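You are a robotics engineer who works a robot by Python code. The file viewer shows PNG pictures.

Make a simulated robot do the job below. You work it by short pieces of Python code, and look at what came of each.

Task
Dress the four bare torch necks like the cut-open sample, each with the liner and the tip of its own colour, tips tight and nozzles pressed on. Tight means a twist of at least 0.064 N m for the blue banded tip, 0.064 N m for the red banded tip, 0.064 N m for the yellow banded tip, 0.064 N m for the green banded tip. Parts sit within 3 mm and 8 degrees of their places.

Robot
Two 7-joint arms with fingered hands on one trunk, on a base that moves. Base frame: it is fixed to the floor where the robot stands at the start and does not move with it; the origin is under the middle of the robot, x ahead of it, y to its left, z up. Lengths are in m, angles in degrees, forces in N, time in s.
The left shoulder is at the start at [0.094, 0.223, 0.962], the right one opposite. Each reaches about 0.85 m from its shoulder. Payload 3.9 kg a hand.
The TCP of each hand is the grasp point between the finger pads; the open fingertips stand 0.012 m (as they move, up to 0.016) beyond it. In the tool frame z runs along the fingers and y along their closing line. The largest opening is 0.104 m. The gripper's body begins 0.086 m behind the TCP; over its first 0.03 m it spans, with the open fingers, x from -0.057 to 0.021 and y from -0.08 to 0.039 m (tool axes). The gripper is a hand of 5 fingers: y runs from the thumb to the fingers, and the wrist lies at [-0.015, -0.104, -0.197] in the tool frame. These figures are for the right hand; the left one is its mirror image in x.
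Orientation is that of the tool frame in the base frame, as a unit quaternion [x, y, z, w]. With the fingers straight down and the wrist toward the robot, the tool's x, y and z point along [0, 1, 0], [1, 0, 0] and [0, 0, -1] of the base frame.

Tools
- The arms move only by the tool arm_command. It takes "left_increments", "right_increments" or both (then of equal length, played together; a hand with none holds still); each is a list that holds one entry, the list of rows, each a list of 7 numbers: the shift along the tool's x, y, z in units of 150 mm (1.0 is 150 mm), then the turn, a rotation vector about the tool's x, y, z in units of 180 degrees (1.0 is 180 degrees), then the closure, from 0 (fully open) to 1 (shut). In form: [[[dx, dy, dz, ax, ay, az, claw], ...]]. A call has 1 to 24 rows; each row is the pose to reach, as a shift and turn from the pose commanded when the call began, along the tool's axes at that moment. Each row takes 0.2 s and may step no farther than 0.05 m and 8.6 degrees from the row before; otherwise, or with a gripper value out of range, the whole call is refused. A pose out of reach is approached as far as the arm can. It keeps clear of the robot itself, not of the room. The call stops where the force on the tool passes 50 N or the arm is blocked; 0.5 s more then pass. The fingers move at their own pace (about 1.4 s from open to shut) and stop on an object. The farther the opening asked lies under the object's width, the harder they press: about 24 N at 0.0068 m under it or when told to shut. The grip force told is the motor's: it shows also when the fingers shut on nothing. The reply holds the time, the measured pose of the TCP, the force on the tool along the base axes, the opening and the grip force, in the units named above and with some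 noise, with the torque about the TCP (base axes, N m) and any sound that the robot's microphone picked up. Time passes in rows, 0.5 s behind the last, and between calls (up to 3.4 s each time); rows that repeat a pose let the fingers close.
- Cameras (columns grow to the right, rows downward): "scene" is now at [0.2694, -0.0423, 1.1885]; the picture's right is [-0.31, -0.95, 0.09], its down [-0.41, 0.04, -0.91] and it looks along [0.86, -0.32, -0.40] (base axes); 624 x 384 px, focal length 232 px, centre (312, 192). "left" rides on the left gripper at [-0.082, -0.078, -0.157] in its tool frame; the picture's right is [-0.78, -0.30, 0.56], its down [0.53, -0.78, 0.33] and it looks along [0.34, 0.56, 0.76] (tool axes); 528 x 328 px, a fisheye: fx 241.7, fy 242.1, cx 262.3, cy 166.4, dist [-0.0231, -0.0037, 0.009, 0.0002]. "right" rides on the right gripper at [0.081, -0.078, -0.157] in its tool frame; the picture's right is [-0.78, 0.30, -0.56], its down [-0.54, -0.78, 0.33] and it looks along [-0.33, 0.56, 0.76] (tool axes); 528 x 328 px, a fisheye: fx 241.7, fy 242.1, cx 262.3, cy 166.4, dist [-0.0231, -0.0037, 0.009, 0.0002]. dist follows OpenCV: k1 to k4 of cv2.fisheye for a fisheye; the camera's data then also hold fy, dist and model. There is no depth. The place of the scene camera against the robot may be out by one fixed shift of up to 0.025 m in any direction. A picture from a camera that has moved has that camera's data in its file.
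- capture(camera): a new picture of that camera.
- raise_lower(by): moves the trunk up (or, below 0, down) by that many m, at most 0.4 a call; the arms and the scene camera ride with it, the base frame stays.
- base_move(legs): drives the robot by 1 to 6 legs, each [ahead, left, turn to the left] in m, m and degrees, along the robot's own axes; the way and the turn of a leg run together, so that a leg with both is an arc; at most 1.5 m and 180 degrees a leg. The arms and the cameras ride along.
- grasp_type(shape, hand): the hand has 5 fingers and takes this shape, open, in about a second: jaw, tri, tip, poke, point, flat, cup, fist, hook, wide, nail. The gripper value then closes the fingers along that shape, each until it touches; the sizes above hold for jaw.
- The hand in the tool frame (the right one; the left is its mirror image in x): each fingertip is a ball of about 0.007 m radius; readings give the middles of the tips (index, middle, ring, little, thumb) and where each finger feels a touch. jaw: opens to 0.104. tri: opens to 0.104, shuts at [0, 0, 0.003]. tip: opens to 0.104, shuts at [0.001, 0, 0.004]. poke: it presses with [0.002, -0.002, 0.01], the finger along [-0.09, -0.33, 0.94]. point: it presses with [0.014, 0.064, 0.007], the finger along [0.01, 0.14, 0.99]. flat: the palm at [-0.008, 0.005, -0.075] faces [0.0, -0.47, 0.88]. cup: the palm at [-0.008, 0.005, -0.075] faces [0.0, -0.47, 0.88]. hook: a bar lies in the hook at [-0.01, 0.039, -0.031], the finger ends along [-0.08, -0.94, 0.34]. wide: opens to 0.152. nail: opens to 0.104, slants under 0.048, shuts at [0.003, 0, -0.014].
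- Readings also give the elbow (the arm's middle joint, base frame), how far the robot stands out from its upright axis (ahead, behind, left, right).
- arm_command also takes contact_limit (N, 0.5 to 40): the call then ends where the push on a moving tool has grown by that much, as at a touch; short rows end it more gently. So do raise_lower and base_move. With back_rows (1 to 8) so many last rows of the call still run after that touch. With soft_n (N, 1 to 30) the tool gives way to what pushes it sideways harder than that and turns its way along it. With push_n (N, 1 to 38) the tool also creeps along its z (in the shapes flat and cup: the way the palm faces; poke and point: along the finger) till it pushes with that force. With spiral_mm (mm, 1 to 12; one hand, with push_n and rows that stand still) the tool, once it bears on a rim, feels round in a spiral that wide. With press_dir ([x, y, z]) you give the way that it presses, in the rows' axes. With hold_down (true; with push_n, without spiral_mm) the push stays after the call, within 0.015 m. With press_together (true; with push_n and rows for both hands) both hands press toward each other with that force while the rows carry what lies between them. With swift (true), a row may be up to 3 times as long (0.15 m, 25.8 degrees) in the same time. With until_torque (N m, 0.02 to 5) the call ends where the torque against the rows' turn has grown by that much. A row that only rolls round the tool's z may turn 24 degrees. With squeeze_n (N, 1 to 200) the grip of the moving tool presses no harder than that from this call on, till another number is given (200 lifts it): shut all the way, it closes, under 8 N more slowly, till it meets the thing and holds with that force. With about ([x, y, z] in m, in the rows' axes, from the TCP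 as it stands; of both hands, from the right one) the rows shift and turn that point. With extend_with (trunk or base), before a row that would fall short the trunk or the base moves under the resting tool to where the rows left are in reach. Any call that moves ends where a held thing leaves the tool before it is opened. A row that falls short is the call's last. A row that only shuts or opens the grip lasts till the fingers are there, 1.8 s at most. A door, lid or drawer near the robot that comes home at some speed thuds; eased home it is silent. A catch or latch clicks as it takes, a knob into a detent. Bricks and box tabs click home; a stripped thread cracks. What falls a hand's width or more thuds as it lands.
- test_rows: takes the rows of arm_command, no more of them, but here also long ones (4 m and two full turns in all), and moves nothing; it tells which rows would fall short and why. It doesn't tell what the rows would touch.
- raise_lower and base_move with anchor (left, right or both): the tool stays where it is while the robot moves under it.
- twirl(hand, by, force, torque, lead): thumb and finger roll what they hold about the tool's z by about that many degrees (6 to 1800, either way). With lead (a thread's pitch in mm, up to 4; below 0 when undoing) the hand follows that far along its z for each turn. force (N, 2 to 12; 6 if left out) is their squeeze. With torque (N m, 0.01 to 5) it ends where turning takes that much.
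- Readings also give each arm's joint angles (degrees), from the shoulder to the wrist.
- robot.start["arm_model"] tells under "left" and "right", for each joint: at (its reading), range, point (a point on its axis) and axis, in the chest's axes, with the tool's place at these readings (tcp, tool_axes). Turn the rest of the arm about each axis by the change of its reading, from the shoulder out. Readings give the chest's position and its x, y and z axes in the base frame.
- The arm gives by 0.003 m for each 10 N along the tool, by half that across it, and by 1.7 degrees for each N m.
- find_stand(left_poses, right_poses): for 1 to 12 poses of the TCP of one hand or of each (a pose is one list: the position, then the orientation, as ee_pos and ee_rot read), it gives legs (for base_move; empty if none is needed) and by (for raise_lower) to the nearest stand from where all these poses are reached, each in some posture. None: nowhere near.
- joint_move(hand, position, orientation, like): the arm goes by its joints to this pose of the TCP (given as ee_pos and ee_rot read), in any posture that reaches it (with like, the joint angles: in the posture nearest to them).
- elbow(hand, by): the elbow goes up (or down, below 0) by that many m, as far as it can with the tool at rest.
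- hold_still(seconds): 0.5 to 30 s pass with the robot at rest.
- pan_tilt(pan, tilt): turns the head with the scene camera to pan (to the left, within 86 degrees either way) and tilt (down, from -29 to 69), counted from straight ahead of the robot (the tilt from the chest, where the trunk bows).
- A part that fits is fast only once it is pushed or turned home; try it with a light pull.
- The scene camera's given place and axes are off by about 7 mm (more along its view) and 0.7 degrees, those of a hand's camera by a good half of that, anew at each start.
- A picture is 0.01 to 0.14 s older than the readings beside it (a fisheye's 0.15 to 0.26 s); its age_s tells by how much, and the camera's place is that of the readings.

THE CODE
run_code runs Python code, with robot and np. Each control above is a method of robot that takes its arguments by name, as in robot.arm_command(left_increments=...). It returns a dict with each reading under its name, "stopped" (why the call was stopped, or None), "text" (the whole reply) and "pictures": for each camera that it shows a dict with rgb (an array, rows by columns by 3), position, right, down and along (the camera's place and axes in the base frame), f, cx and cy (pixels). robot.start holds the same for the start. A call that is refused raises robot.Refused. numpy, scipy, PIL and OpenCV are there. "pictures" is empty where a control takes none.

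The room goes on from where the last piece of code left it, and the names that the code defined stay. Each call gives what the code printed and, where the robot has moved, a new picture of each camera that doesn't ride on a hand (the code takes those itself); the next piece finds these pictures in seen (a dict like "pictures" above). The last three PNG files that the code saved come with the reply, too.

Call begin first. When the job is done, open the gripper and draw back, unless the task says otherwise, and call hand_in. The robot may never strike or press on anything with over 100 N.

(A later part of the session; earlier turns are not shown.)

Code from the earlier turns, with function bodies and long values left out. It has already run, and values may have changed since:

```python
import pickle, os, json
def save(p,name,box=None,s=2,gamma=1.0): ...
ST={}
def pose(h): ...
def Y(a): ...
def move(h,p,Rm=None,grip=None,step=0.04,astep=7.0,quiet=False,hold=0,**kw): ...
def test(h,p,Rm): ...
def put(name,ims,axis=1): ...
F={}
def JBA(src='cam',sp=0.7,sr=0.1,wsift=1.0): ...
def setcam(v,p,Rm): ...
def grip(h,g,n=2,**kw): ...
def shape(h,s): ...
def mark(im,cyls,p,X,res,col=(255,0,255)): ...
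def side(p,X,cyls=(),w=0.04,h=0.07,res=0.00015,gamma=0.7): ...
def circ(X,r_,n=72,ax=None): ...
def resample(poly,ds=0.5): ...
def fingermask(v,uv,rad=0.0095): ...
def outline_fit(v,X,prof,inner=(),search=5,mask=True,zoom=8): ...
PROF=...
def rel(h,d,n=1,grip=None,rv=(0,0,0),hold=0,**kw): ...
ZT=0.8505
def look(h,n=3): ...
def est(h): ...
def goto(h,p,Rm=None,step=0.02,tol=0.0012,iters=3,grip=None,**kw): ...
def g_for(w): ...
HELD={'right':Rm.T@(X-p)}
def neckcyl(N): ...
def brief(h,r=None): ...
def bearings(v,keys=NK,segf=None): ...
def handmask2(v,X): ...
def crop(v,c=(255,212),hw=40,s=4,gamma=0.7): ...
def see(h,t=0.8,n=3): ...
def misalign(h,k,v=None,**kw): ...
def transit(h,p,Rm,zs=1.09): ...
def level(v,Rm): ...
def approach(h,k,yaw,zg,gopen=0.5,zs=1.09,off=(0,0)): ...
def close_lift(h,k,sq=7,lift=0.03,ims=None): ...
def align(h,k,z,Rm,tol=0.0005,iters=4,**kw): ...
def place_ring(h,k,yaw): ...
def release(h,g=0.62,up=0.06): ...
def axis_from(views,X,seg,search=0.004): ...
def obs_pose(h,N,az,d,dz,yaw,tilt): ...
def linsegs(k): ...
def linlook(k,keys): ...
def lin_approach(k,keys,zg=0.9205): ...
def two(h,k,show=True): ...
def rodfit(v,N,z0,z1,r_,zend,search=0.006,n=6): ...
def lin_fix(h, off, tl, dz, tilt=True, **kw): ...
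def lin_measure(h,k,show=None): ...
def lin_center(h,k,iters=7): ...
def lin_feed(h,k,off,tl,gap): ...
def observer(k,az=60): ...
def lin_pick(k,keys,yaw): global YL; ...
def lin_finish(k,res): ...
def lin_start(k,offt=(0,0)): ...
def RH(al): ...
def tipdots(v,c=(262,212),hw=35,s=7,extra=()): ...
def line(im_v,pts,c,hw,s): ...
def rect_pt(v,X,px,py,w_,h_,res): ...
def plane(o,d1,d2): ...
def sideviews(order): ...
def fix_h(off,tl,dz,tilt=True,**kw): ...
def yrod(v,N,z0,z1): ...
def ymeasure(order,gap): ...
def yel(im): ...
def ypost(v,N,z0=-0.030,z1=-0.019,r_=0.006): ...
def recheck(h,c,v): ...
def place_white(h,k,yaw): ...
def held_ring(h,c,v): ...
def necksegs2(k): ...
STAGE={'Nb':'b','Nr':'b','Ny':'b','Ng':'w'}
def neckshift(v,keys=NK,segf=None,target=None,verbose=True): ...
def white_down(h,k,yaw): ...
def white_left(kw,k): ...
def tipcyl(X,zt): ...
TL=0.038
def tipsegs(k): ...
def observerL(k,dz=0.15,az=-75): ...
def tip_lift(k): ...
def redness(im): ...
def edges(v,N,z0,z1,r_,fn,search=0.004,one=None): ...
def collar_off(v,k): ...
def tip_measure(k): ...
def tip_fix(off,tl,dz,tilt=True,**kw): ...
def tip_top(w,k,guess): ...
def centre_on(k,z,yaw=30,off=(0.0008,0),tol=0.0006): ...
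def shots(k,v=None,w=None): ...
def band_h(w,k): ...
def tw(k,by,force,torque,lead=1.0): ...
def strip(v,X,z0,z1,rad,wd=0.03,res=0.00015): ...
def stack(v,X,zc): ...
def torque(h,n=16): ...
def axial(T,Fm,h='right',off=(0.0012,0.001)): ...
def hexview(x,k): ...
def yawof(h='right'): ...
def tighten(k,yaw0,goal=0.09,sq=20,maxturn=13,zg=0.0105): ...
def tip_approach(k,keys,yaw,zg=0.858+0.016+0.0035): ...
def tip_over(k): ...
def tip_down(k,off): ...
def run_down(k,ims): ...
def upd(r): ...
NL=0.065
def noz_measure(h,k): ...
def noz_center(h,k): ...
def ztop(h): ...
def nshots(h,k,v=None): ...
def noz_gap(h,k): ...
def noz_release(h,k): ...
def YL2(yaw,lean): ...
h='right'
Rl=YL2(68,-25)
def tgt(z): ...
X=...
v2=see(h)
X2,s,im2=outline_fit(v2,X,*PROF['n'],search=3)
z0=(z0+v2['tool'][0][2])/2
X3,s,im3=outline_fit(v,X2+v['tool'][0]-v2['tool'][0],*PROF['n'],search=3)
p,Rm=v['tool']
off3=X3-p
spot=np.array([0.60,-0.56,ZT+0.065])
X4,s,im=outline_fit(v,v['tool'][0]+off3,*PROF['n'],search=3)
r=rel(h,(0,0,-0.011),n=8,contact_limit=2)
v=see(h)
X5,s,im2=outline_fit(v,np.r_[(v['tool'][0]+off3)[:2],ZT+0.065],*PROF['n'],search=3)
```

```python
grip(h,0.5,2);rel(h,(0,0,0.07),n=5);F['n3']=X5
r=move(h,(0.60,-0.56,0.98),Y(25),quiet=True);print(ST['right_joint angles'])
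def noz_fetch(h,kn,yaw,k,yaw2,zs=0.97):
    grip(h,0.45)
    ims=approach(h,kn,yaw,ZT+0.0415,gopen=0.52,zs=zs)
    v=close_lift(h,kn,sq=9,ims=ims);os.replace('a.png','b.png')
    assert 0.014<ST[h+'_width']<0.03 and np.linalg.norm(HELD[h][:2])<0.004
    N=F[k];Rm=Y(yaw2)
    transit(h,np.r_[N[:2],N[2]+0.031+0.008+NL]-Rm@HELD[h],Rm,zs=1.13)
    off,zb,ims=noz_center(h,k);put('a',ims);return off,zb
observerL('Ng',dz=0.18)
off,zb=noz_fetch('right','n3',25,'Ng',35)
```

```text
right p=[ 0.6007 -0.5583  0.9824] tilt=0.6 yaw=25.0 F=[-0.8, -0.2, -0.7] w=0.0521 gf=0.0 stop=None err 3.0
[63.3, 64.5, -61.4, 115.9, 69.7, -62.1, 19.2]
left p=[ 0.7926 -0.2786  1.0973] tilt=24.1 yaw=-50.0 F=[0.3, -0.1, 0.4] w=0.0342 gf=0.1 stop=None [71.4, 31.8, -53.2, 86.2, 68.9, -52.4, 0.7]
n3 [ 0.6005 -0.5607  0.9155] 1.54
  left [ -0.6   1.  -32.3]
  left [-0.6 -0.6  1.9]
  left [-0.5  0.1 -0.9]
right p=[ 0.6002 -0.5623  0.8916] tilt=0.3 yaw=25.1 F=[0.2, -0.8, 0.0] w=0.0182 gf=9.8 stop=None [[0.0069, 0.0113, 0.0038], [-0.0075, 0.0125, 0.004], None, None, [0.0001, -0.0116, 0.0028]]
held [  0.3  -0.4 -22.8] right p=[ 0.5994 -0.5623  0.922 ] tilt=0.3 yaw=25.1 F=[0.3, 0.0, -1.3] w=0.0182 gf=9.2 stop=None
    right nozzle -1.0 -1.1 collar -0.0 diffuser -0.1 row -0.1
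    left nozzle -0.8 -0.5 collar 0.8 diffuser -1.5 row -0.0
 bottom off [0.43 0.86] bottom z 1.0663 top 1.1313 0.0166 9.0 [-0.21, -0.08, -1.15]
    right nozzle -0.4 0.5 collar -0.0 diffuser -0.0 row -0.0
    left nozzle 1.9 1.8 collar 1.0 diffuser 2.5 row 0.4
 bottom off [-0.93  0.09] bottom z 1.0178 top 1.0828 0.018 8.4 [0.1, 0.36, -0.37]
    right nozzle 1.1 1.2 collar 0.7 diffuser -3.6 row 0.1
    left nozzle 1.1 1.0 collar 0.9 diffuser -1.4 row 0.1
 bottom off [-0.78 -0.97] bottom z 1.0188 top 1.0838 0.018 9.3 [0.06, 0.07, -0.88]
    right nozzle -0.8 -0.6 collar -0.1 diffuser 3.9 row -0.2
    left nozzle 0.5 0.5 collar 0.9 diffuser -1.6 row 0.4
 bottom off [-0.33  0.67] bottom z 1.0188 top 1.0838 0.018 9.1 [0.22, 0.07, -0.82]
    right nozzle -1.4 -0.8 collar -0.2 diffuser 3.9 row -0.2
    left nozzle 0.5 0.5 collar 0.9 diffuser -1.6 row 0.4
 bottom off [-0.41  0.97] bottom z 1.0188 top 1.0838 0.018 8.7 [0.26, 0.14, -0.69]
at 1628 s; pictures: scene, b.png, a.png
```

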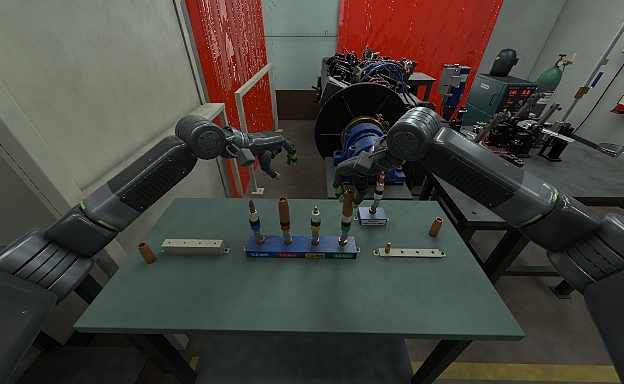

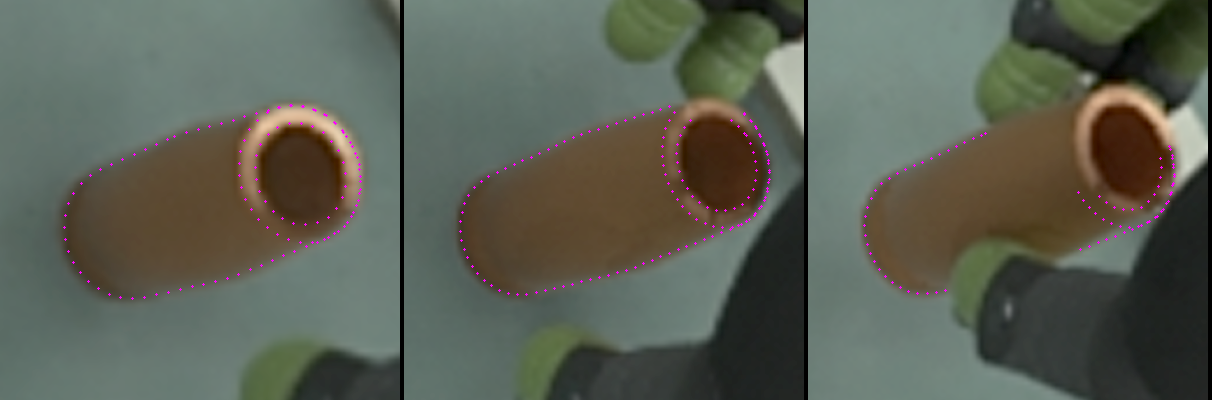

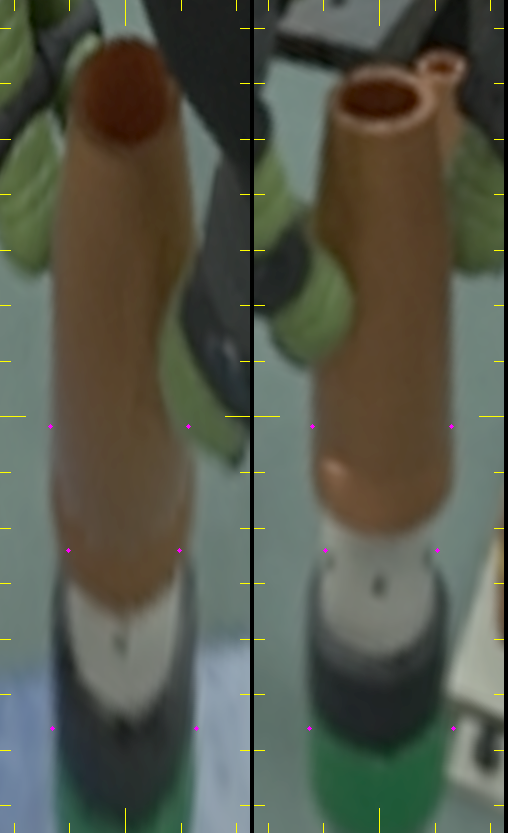

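```python
def noz_press(h,k,c):
    r=rel(h,np.r_[c,-0.016],n=10,contact_limit=4);z,v=ztop(h);print('bottom %.4f'%(z-NL),ST[h+'_mean force'])
    if z-NL>1.0135:
        r=rel(h,(0,0,-0.008),n=6,contact_limit=5);z,v=ztop(h);print('bottom %.4f'%(z-NL),ST[h+'_mean force'])
    if z-NL>1.0135: put('a',[nshots(h,k),crop(v,(262,212),50,4)]);return False
    grip(h,1.0,2,squeeze_n=19);ST.pop('heard',None)
    for i in range(8):
        f=np.array(ST[h+'_mean force']);side_=np.clip(f[:2]*0.0002,-0.0008,0.0008)
        r=rel(h,np.r_[side_,-(0.010 if i==0 else 0.004)],n=8 if i==0 else 4,contact_limit=15);z,v=ztop(h);zb,w=noz_gap(h,k)
        print(r['stopped'] and 'stop','bottom by hand %.4f'%(z-NL),'by picture %.1f'%zb,ST[h+'_mean force'],ST[h+'_finger_force'])
        if 'heard' in ST or ST[h+'_mean force'][2]>26 or z-NL<0.987: break
    if ST.get('heard')=='snap' and ST[h+'_mean force'][2]<14:
        r=rel(h,(0,0,-0.0015),n=2,contact_limit=8);z,v=ztop(h);print('home',noz_gap(h,k)[0],ST[h+'_mean force'])
    put('a',[nshots(h,k),crop(v,(262,212),50,4)]);return ST.get('heard')=='snap'
ok=noz_press('right','Ng',(0.0008,-0.0002));print(ok)
if ok:
    w=noz_release('right','Ng');put('b',[side(w,F[k]+[0,0,-0.005],[],w=0.045,h=0.13,res=0.00016) for k in('Nr','Ny','Ng')])
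```

```text
bottom 1.0081 [0.38, 0.21, 0.61]
None bottom by hand 1.0019 by picture -24.1 [-0.75, -0.79, 5.2] 19.5
None bottom by hand 1.0002 by picture -25.0 [-0.96, -1.19, 9.99] 19.3
None bottom by hand 0.9985 by picture -26.5 [-1.16, -0.56, 13.11] 19.6
  NEW heard snap
None bottom by hand 0.9924 by picture -32.2 [-1.4, -0.93, 10.99] 19.3
home -32.1 [-0.32, -0.58, 10.76]
True
nozzle bottom -32.9
at 1648 s; pictures: scene, a.png, b.png
```

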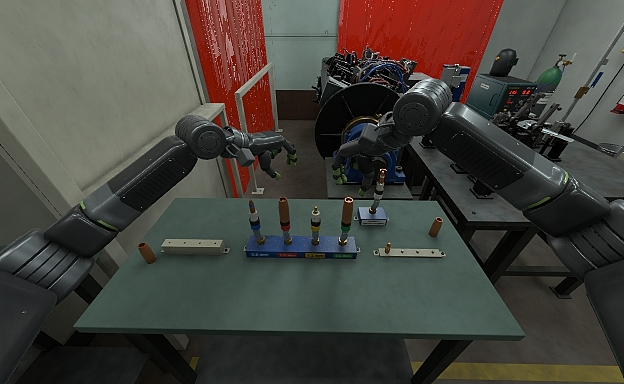

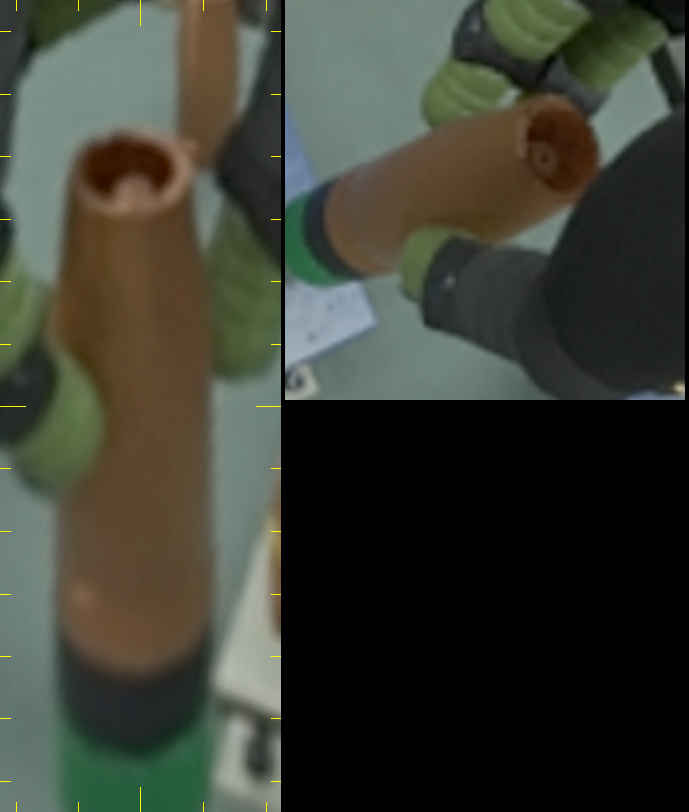

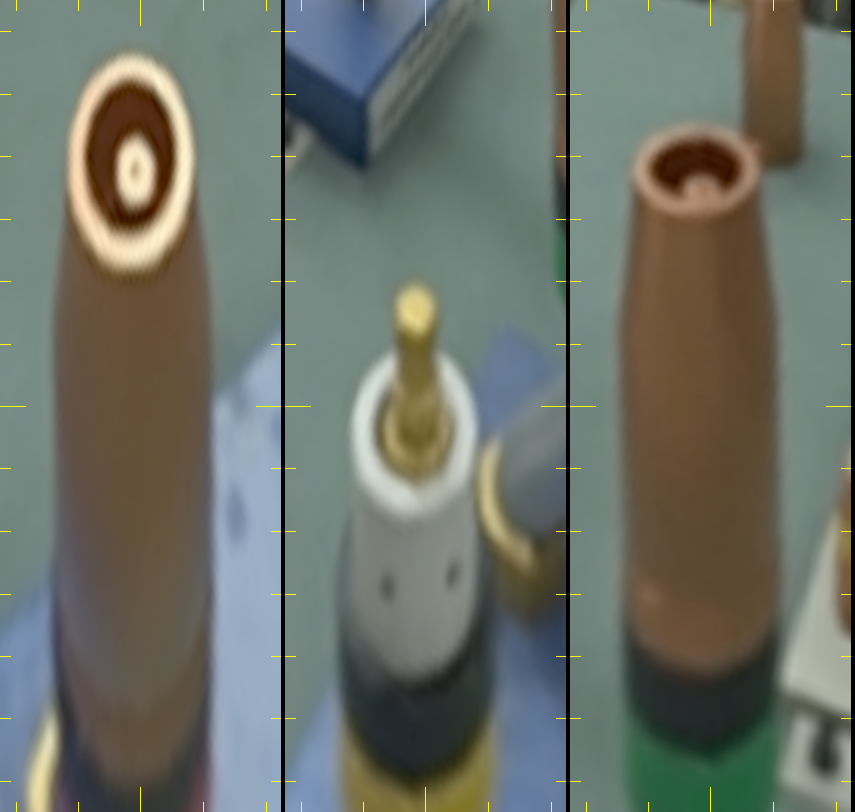

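```python
h='right';transit(h,(0.68,-0.56,1.13),Y(15),zs=1.13)
shape(h,'tip');grip(h,0.62)
v,im=tip_approach('Ty',['Ty'],15)
tip_lift('Ty');os.replace('a.png','b.png')
observerL('Ny',dz=0.18)
def tip_over(k):
    h='right';N=F[k];Rm=Y(30);HELD[h][:2]=(0.001,0.0)
    transit(h,np.r_[N[:2],N[2]+0.011+0.006+TL]-Rm@HELD[h],Rm,zs=1.115)
    off,tl,gap,ims=tip_measure(k)
    tip_fix(np.clip(off,-0.003,0.003)*0.8,tl,0.0135-gap,tilt=False)
    off,tl,gap,ims2=tip_measure(k);put('a',ims+ims2);return off,tl,gap
if ST['right_touch'][0] and ST['right_touch'][4] and np.linalg.norm(HELD['right'][:2])<0.004:
    off,tl,gap=tip_over('Ny')
```

```text
rows [-0.9 -1.5  0. ] outline [-2.1 -0.4  0. ] left (tool axes) [ 0.7 -3.7 34.9]
no bearings
  rows [0. 0. 0.] outline [-1.3 -0.4  0. ] left (tool axes) [-0.   1.  -1.1]
  rows [-1.1 -1.9  0. ] outline [-1.5 -1.3  0. ] left (tool axes) [-0.3 -0.4  0.4]
right p=[ 0.6878 -0.5662  0.8773] tilt=0.3 yaw=14.7 F=[0.3, 0.4, -0.8] w=0.0083 gf=7.4 stop=None [0.38, -0.19, 0.17] [[0.0, 0.0051, 0.0036], None, None, None, [0.0017, -0.0056, 0.0026]]
right p=[ 0.6868 -0.5649  0.9136] tilt=0.3 yaw=14.7 F=[0.4, 0.1, 0.1] w=0.0083 gf=6.7 stop=None [[-0.0003, 0.0058, 0.004], None, None, None, [0.001, -0.0062, 0.0029]]
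held [  0.4  -0.4 -17.9]
left p=[ 0.8012 -0.199   1.0968] tilt=23.9 yaw=-49.8 F=[-0.4, -0.1, -0.4] w=0.0342 gf=0.0 stop=None [68.6, 39.7, -48.5, 85.0, 79.3, -53.4, -10.9]
    right top 0.1 bottom 0.8 collar -0.1 diffuser -0.5
    left top 1.0 bottom 1.2 collar 1.6 diffuser -0.8
 bottom off [-1.88 -0.56] lean [-0.1  1.4] bottom over stud top 17.4 0.0088 7.2
    right top 1.1 bottom 2.4 collar 0.7 diffuser 0.3
    left top -0.5 bottom -0.1 collar 1.6 diffuser -0.9
 bottom off [-0.2  -1.97] lean [0.  2.8] bottom over stud top 11.9 0.0088 6.9
at 1677 s; pictures: scene, b.png, a.png
```

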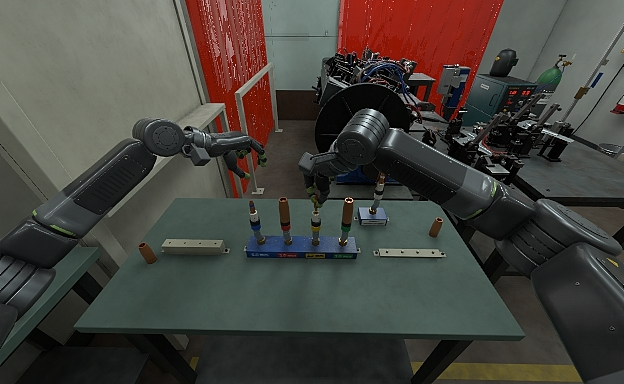

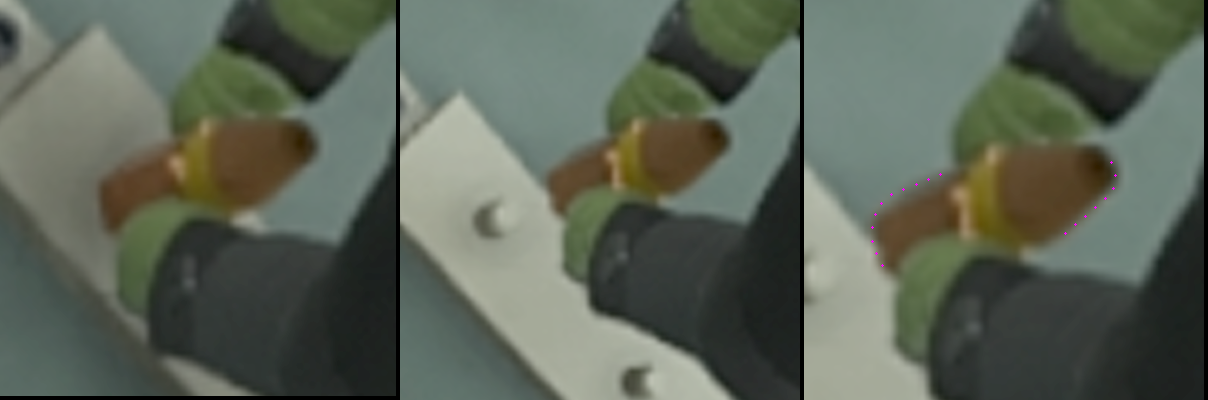

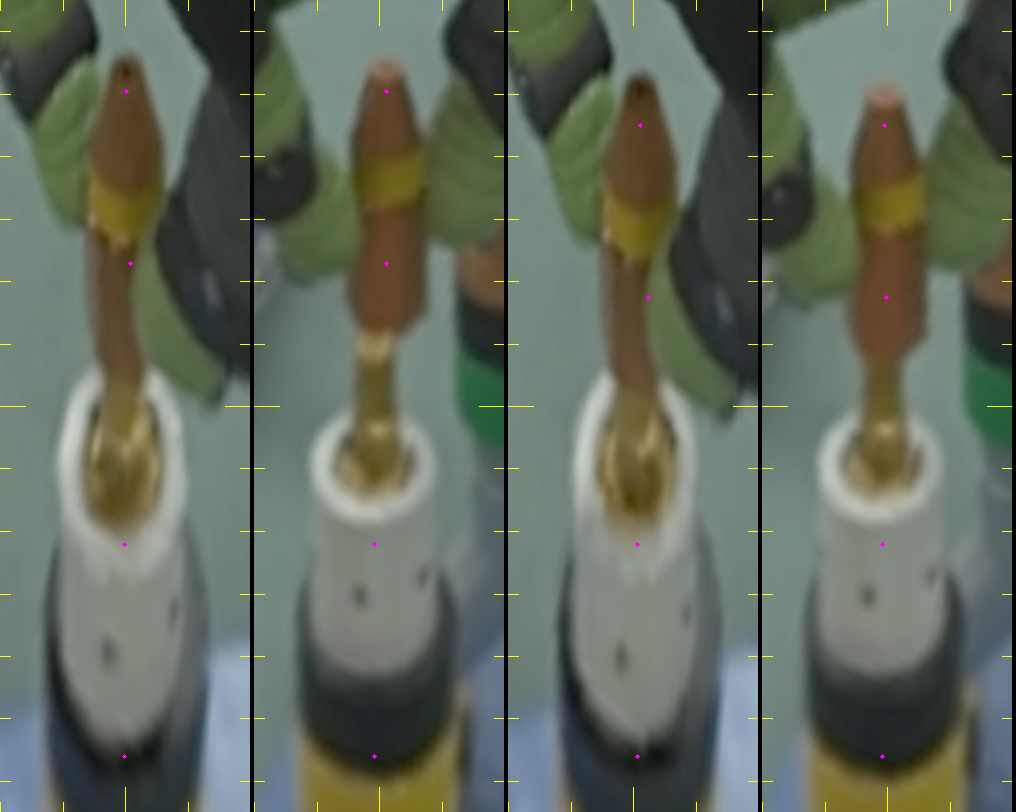

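```python
gap,ims=tip_down('Ny',np.array([-0.0011,-0.0004]))
if gap<0.0005: run_down('Ny',ims)
else: put('a',ims)
```

```text
NEW stopped in row 11 (right hand) the force on the tool changed by as much as was asked; the commanded pose now lies on the row's line, as far along as the tool got
right p=[ 0.7038 -0.3551  1.0443] tilt=0.2 yaw=30.2 F=[-0.2, -0.2, 0.6] w=0.0089 gf=7.1 stop=stopped in row 11 (right hand): the force on the tool cha
    right top 1.2 bottom 1.2 collar 0.7 diffuser 0.4
    left top -1.3 bottom -0.9 collar 1.7 diffuser -0.9
 bottom off [ 0.14 -0.54] lean [ 1.  -0.4] bottom over stud top -1.1 0.0089 7.3
[-0.39, 0.24, -0.01]
  to go (tool axes) [ 1.3 -1.3  2.8] [-0.1  0.1 14.7]
  to go (tool axes) [-0.1  0.6  0.4] [0.2 0.  0.3]
band [ 21.39 -31.7   53.09]
twirl 900 6 0.03 -> the twist at the wrist rose to the torque asked for ['fingers rolled: 247.0', 'strokes: 5', 'stopped: the twist at the wrist rose to the torque asked for'] z 1.0408 meanF [1.56, 0.75, 0.12]
  band [ 20.3 -31.7  52. ]
right p=[ 0.7019 -0.3551  1.0409] tilt=0.2 yaw=44.7 F=[-0.8, -0.8, 0.8] w=0.0177 gf=0.0 stop=None
own azimuth 0.20622384996667134
at 1699 s; pictures: scene, a.png, b.png
```

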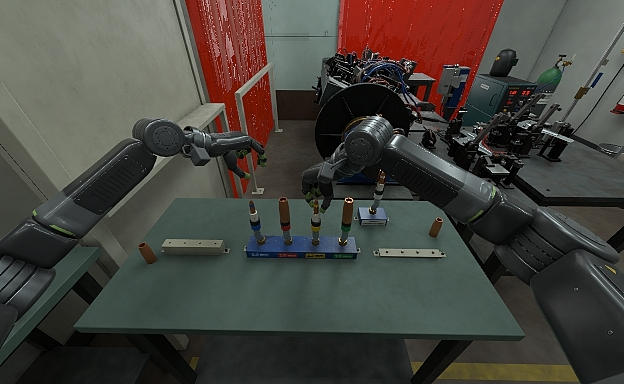

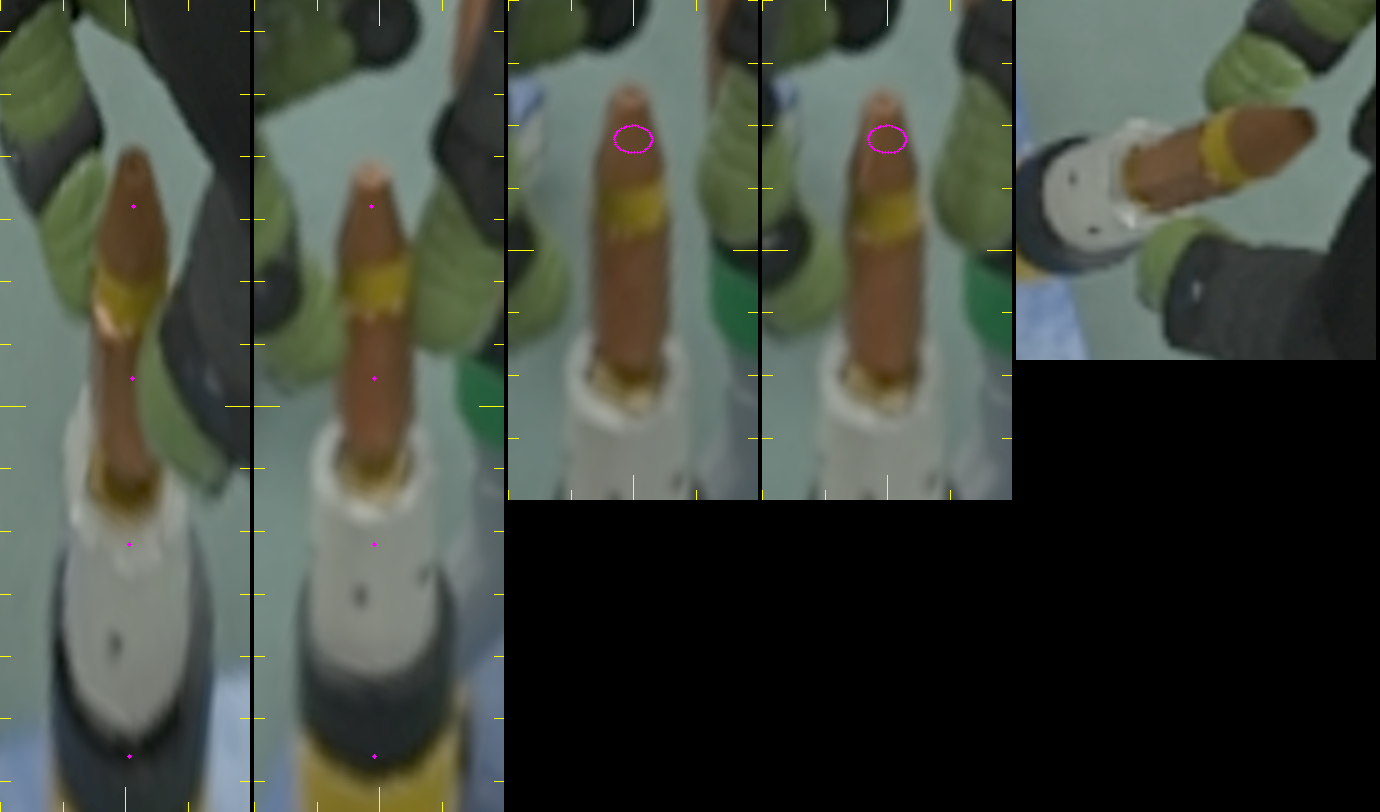

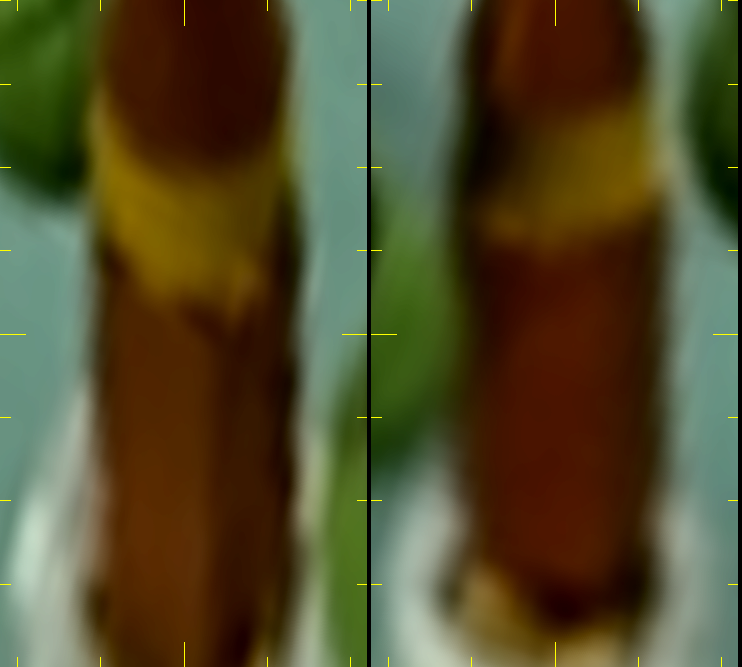

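```python
import inspect
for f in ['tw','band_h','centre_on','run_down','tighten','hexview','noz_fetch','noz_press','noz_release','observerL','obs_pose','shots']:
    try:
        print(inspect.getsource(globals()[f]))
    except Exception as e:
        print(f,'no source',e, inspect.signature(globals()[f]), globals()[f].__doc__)
brief()
```

```text
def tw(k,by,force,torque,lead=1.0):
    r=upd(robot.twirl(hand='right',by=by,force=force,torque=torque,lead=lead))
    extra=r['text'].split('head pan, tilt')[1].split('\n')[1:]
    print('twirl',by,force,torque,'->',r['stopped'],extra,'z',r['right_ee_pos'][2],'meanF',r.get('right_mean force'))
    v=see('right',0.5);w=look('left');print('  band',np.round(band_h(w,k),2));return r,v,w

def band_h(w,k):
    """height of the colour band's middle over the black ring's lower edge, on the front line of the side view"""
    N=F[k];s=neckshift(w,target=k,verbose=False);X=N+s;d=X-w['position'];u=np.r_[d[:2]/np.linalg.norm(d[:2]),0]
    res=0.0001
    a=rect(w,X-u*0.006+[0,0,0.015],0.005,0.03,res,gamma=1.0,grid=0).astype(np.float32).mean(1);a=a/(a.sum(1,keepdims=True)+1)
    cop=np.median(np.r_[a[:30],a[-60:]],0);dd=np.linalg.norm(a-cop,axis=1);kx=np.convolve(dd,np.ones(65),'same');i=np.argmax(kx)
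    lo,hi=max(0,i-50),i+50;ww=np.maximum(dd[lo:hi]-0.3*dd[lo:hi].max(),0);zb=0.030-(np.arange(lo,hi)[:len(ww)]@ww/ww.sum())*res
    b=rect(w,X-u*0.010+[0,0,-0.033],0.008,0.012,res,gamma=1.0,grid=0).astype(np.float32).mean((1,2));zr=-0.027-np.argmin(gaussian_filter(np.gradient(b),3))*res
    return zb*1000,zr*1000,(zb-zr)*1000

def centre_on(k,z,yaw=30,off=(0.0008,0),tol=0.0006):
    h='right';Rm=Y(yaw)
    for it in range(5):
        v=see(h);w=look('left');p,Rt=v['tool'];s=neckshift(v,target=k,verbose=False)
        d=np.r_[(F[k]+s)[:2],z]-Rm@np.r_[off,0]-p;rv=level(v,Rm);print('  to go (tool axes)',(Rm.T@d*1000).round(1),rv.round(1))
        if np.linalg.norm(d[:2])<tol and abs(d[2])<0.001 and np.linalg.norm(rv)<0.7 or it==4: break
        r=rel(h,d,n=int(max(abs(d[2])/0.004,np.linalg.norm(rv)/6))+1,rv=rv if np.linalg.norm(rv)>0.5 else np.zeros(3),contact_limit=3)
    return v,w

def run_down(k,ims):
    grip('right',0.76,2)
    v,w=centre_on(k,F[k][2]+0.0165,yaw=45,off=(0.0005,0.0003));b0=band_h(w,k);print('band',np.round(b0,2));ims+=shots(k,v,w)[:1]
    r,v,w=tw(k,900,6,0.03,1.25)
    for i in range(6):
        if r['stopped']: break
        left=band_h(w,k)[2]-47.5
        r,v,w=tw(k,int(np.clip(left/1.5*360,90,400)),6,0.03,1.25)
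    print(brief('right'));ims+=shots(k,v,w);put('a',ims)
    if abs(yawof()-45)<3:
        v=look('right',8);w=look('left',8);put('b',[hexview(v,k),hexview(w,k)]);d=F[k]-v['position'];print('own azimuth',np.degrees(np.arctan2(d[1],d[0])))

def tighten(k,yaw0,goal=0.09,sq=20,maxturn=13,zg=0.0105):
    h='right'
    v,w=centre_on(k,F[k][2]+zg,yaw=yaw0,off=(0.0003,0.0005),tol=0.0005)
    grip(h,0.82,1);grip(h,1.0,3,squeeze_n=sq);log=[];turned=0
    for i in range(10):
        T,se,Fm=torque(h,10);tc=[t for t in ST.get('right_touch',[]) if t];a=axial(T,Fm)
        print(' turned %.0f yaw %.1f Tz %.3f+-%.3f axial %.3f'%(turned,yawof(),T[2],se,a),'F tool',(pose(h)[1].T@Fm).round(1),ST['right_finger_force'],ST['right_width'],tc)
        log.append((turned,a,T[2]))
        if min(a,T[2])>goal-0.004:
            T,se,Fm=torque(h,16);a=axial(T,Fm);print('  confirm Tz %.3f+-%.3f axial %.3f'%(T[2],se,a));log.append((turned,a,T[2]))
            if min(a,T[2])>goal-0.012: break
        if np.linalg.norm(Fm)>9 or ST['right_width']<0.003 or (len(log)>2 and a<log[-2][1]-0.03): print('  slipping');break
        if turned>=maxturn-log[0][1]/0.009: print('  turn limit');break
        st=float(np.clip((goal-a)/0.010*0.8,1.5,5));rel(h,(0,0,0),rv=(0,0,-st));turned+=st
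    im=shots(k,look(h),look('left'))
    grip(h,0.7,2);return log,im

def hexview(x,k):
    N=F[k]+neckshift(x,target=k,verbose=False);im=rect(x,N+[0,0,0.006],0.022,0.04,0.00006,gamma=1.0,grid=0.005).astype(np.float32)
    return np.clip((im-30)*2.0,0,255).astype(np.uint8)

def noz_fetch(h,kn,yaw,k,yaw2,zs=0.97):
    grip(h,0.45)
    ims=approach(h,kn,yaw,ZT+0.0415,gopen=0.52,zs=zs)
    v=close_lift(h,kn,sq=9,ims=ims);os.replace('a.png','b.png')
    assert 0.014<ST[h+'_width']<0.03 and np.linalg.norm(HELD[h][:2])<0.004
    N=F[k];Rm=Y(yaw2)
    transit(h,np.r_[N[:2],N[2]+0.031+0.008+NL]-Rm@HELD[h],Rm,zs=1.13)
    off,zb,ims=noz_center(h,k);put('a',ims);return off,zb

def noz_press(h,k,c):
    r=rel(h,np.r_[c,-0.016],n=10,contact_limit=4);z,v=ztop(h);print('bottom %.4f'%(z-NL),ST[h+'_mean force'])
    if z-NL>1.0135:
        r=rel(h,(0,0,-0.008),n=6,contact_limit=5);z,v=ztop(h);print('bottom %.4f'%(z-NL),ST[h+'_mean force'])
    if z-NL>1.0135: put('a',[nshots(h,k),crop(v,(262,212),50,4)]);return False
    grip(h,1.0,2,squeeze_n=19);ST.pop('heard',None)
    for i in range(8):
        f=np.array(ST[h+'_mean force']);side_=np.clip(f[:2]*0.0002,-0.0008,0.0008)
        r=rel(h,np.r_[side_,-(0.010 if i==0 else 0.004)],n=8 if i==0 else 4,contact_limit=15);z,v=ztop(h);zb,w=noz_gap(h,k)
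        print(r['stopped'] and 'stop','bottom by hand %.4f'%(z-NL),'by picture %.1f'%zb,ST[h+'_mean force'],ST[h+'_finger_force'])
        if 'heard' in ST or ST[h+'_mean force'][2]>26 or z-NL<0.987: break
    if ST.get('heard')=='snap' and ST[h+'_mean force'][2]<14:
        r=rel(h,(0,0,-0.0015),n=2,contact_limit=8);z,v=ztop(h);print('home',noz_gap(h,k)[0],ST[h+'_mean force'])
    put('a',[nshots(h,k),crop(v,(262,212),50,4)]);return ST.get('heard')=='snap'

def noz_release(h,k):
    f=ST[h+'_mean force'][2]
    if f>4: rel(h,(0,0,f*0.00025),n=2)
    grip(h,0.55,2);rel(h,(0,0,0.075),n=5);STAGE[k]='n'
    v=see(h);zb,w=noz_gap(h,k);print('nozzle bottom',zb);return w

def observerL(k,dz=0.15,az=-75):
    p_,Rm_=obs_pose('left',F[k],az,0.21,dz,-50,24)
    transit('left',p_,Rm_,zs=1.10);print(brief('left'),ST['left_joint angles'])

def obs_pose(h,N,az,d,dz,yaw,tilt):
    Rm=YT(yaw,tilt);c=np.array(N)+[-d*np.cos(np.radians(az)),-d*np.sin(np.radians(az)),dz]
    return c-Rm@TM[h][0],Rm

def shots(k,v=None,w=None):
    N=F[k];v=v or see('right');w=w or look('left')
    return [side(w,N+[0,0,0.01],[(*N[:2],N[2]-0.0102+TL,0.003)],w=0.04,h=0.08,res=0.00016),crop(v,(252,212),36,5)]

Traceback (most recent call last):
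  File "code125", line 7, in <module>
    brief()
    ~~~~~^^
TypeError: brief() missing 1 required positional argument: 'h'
at 1699 s; pictures: none, as the robot has not moved
```

```python
print(brief('right'));print(brief('left'))
grip('right',0.72,2)
k='Ny'
v,w=centre_on(k,F[k][2]+0.0155,yaw=45,off=(0.0005,0.0003))
print(np.round(band_h(w,k),2))
put('a',shots(k,v,w))
v=look('right',8);w=look('left',8);put('b',[hexview(v,k),hexview(w,k)])
```

```text
right p=[ 0.7019 -0.3551  1.0409] tilt=0.2 yaw=44.7 F=[-0.8, -0.8, 0.8] w=0.0177 gf=0.0 stop=None
left p=[ 0.8015 -0.198   1.0966] tilt=24.1 yaw=-49.8 F=[0.2, -0.8, 0.5] w=0.0342 gf=0.1 stop=None
  to go (tool axes) [ 0.4  0.6 -0.2] [0.1 0.  0.2]
  to go (tool axes) [ 0.1 -0.1  0.2] [0.2 0.  0.2]
[ 20.58 -31.5   52.08]
at 1702 s; pictures: scene, a.png, b.png
```

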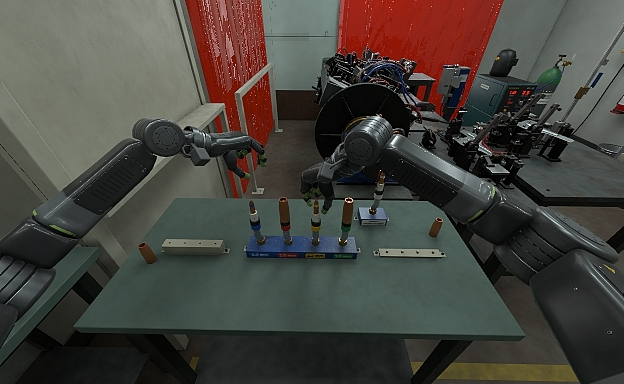

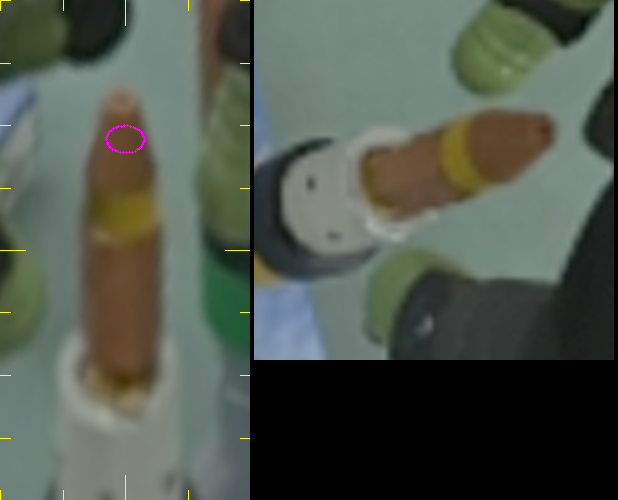

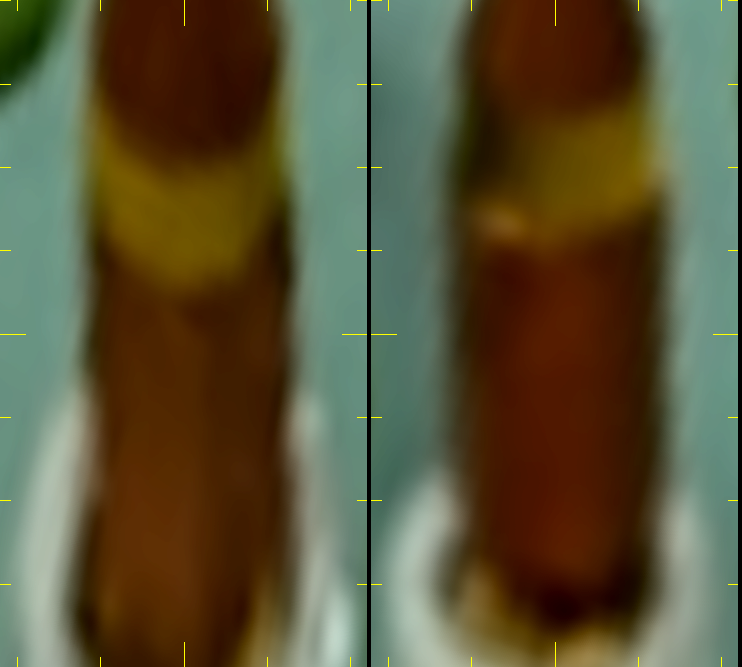

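```python
grip('right',0.76,2)
r,v,w=tw('Ny',360,6,0.03,1.25)
put('a',shots(k,v,w));print(brief('right'))
```

```text
twirl 360 6 0.03 -> None ['fingers rolled: 366.0', 'strokes: 9'] z 1.04 meanF [-0.46, -0.63, -0.04]
  band [ 18.81 -31.7   50.51]
right p=[ 0.7006 -0.3537  1.0401] tilt=0.2 yaw=44.7 F=[-0.2, -0.2, -1.1] w=0.0178 gf=0.0 stop=None
at 1725 s; pictures: scene, a.png
```

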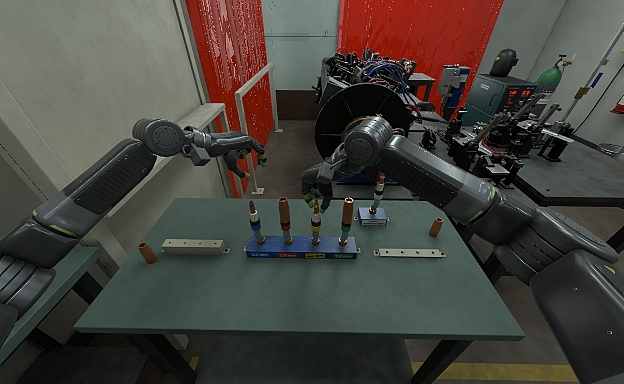

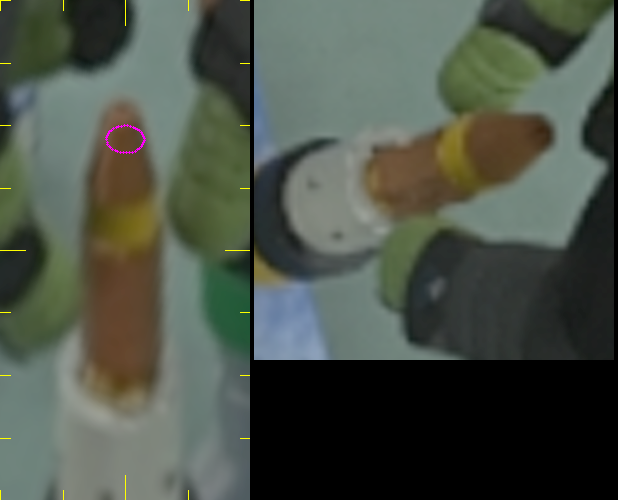

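```python
for i in range(4):
    left=band_h(w,k)[2]-47.8
    r,v,w=tw(k,int(np.clip(left/1.5*360,120,400)),6,0.03,1.25)
    if r['stopped']: break
print(brief('right'));put('a',shots(k,v,w))
if abs(yawof()-45)<3:
    v=look('right',8);w=look('left',8);put('b',[hexview(v,k),hexview(w,k)])
    for x in (v,w):
        d=F[k]-x['position'];print('azimuth',np.degrees(np.arctan2(d[1],d[0])))
```

```text
twirl 400 6 0.03 -> None ['fingers rolled: 408.0', 'strokes: 9'] z 1.0399 meanF [0.8, 0.0, 0.05]
  band [ 17.18 -31.7   48.88]
twirl 258 6 0.03 -> the twist at the wrist rose to the torque asked for ['fingers rolled: 178.0', 'strokes: 4', 'stopped: the twist at the wrist rose to the torque asked for'] z 1.0373 meanF [1.09, 0.47, 0.13]
  band [ 17.12 -31.4   48.52]
right p=[ 0.7011 -0.3537  1.0375] tilt=0.2 yaw=44.7 F=[-0.3, -0.3, 0.1] w=0.0154 gf=0.1 stop=None
azimuth -0.2316310001880023
azimuth -75.05818777303121
at 1757 s; pictures: scene, a.png, b.png
```

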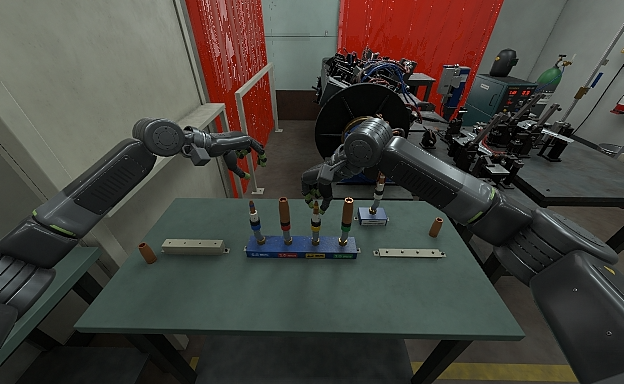

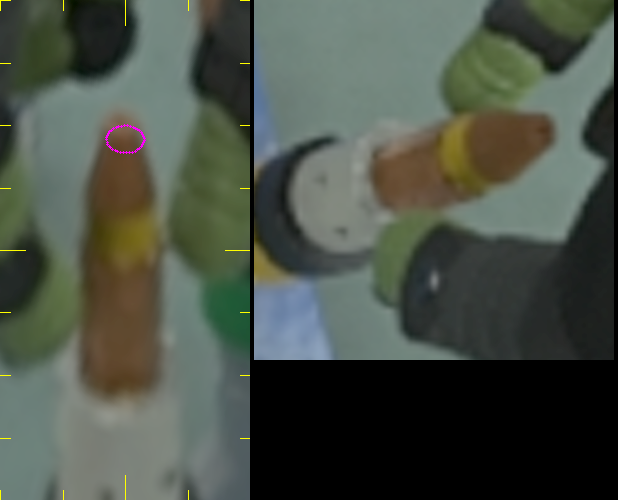

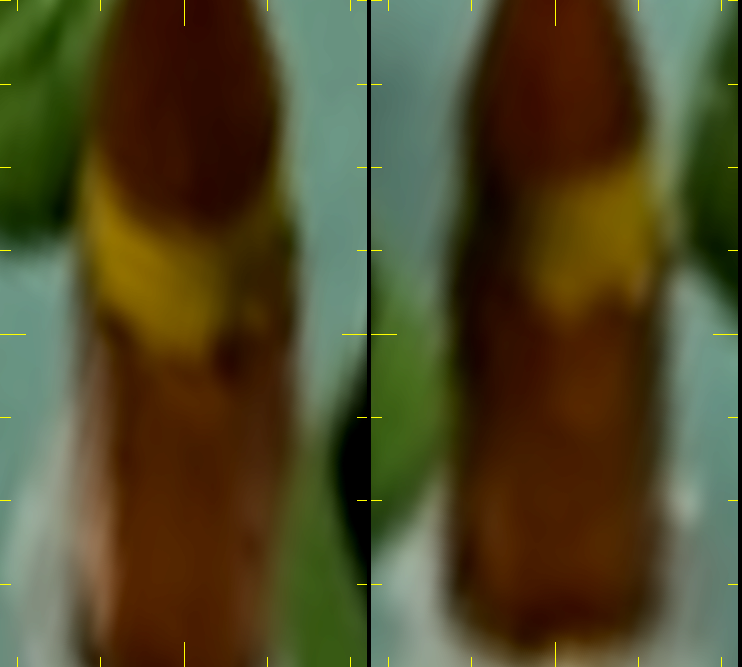

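```python
grip('right',0.72,1)
log,im=tighten('Ny',53,maxturn=45)
put('a',im);print(log);v=see('right');w=look('left');print(np.round(band_h(w,k),2))
```

```text
to go (tool axes) [-0.1  0.   2.2] [0.2 0.  8.2]
  to go (tool axes) [-0.4 -0.6  0.3] [-0.1 -0.1 -0.1]
  to go (tool axes) [-0.2 -0.2  0.2] [-0.2 -0.  -0. ]
 turned 0 yaw 52.9 Tz 0.026+-0.005 axial 0.028 F tool [0.4 1.6 0.1] 20.2 0.0059 [[0.0012, 0.0067, 0.0041], [0.0003, -0.0048, 0.0035]]
 turned 5 yaw 48.4 Tz 0.058+-0.005 axial 0.059 F tool [ 1.8  1.9 -0. ] 20.2 0.0059 [[0.0014, 0.0067, 0.0044], [0.001, -0.0042, 0.0028]]
 turned 8 yaw 45.7 Tz 0.070+-0.005 axial 0.070 F tool [2.6 2.  0.1] 19.9 0.0059 [[0.0011, 0.007, 0.0041], [0.0008, -0.0049, 0.0034]]
 turned 9 yaw 44.2 Tz 0.074+-0.006 axial 0.073 F tool [1.6 0.4 0.2] 19.8 0.0059 [[0.001, 0.0068, 0.0035], [0.0008, -0.0051, 0.0031]]
 turned 11 yaw 42.5 Tz 0.081+-0.006 axial 0.081 F tool [2.1 1.9 0.1] 20.5 0.0059 [[0.0011, 0.0065, 0.0043], [0.0018, -0.0061, 0.0035]]
 turned 12 yaw 41.2 Tz 0.093+-0.005 axial 0.093 F tool [2.  2.  0.2] 20.2 0.0059 [[0.0012, 0.0062, 0.0044], [0.0002, -0.0065, 0.0023]]
  confirm Tz 0.073+-0.005 axial 0.073
 turned 14 yaw 39.8 Tz 0.079+-0.005 axial 0.078 F tool [2.8 1.7 0. ] 19.9 0.0059 [[0.0009, 0.0061, 0.0044], [0.0007, -0.0054, 0.0032]]
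 turned 15 yaw 38.4 Tz 0.092+-0.006 axial 0.092 F tool [2.5 2.  0. ] 20.1 0.0059 [[0.0006, 0.0056, 0.0038], [0.0019, -0.006, 0.0028]]
  confirm Tz 0.104+-0.005 axial 0.104
[(0, np.float64(0.027523911608485052), np.float64(0.026000000000000002)), (4.998087071321196, np.float64(0.058534539556952515), np.float64(0.05799999999999998)), (7.515323906764994, np.float64(0.06978756494578456), np.float64(0.06999999999999999)), (9.13231871110223, np.float64(0.07295055181293501), np.float64(0.07400000000000001)), (10.63231871110223, np.float64(0.08124437964218975), np.float64(0.08099999999999999)), (12.13231871110223, np.float64(0.09346408814172241), np.float64(0.093)), (12.13231871110223, np.float64(0.07332459873128684), np.float64(0.07312500000000001)), (13.63231871110223, np.float64(0.07832370501300698), np.float64(0.079)), (15.13231871110223, np.float64(0.09188131281600677), np.float64(0.092)), (15.13231871110223, np.float64(0.10372091502606519), np.float64(0.10375000000000004))]
[ 16.71 -31.5   48.21]
at 1829 s; pictures: scene, a.png
```

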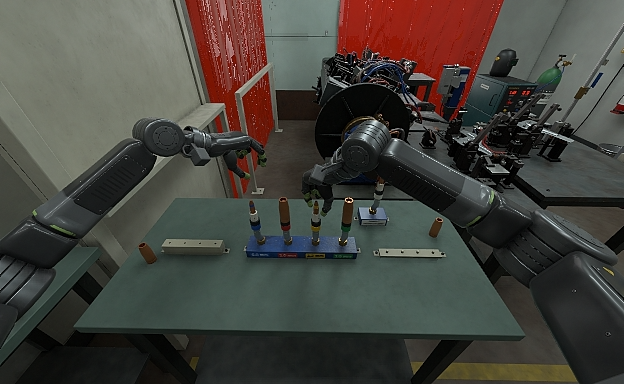

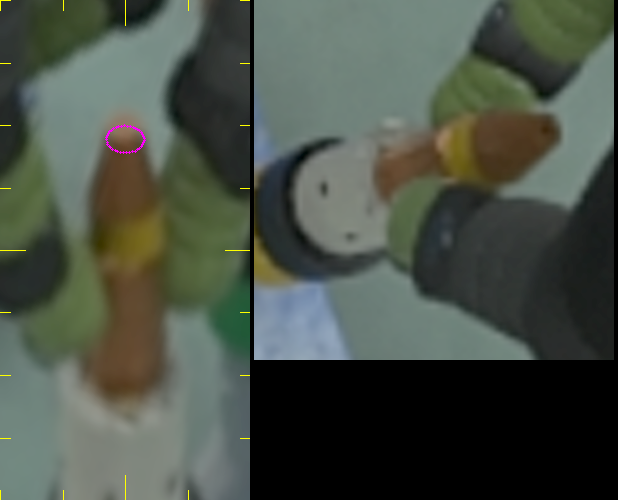

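```python
T,se,Fm=torque('right',24);print(T,se,Fm,brief('right'))
v=look('right',8);w=look('left',8);put('b',[hexview(v,k),hexview(w,k)])
for x in (v,w):
    d=F[k]-x['position'];print('azimuth',np.degrees(np.arctan2(d[1],d[0])))
```

```text
[ 0.0008 -0.0058  0.0013] 0.0038780230143721428 [-0.0154 -0.0004  0.0158] right p=[ 0.7024 -0.3545  1.036 ] tilt=0.2 yaw=37.9 F=[0.7, -0.6, 0.4] w=0.0315 gf=0.0 stop=None
azimuth -6.3581433633772315
azimuth -75.11258101410405
at 1841 s; pictures: scene, b.png
```

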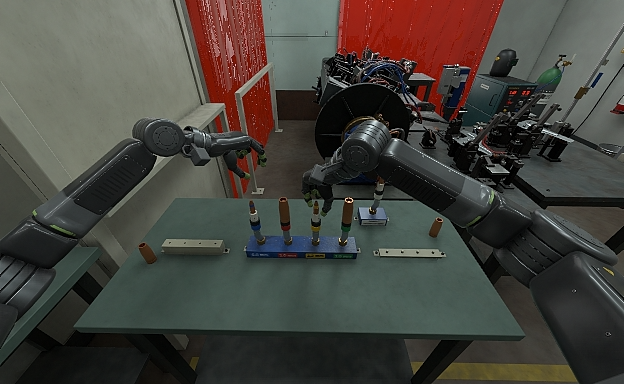

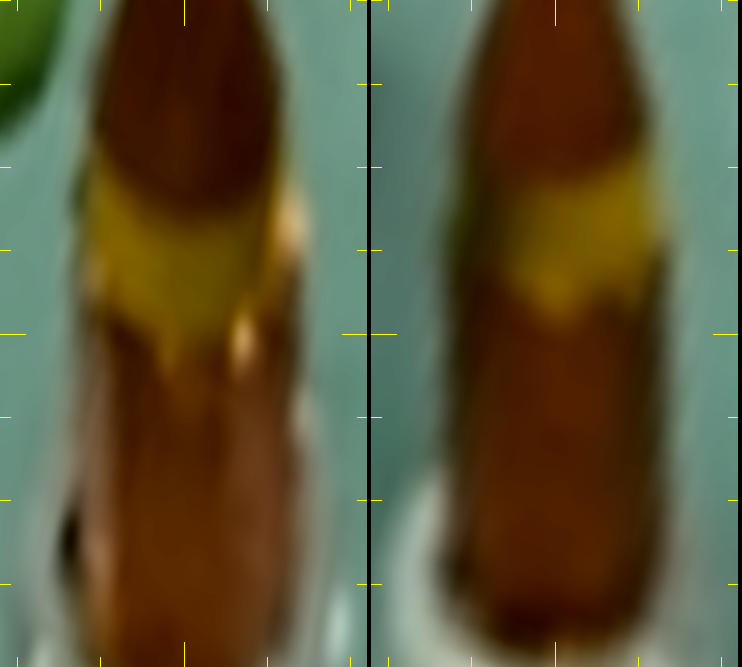

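```python
rel('right',(0,0,0.085),n=6); STAGE['Ny']='t'
print(brief('right'))
shape('right','tri')
print(F['n4'],F['n1'])
```

```text
right p=[ 0.7011 -0.3536  1.1212] tilt=0.3 yaw=37.7 F=[0.7, -0.5, 0.6] w=0.0315 gf=0.0 stop=None
[ 0.7533 -0.7482  0.9062] [0.7272 0.1203 0.9155]
at 1844 s; pictures: scene
```

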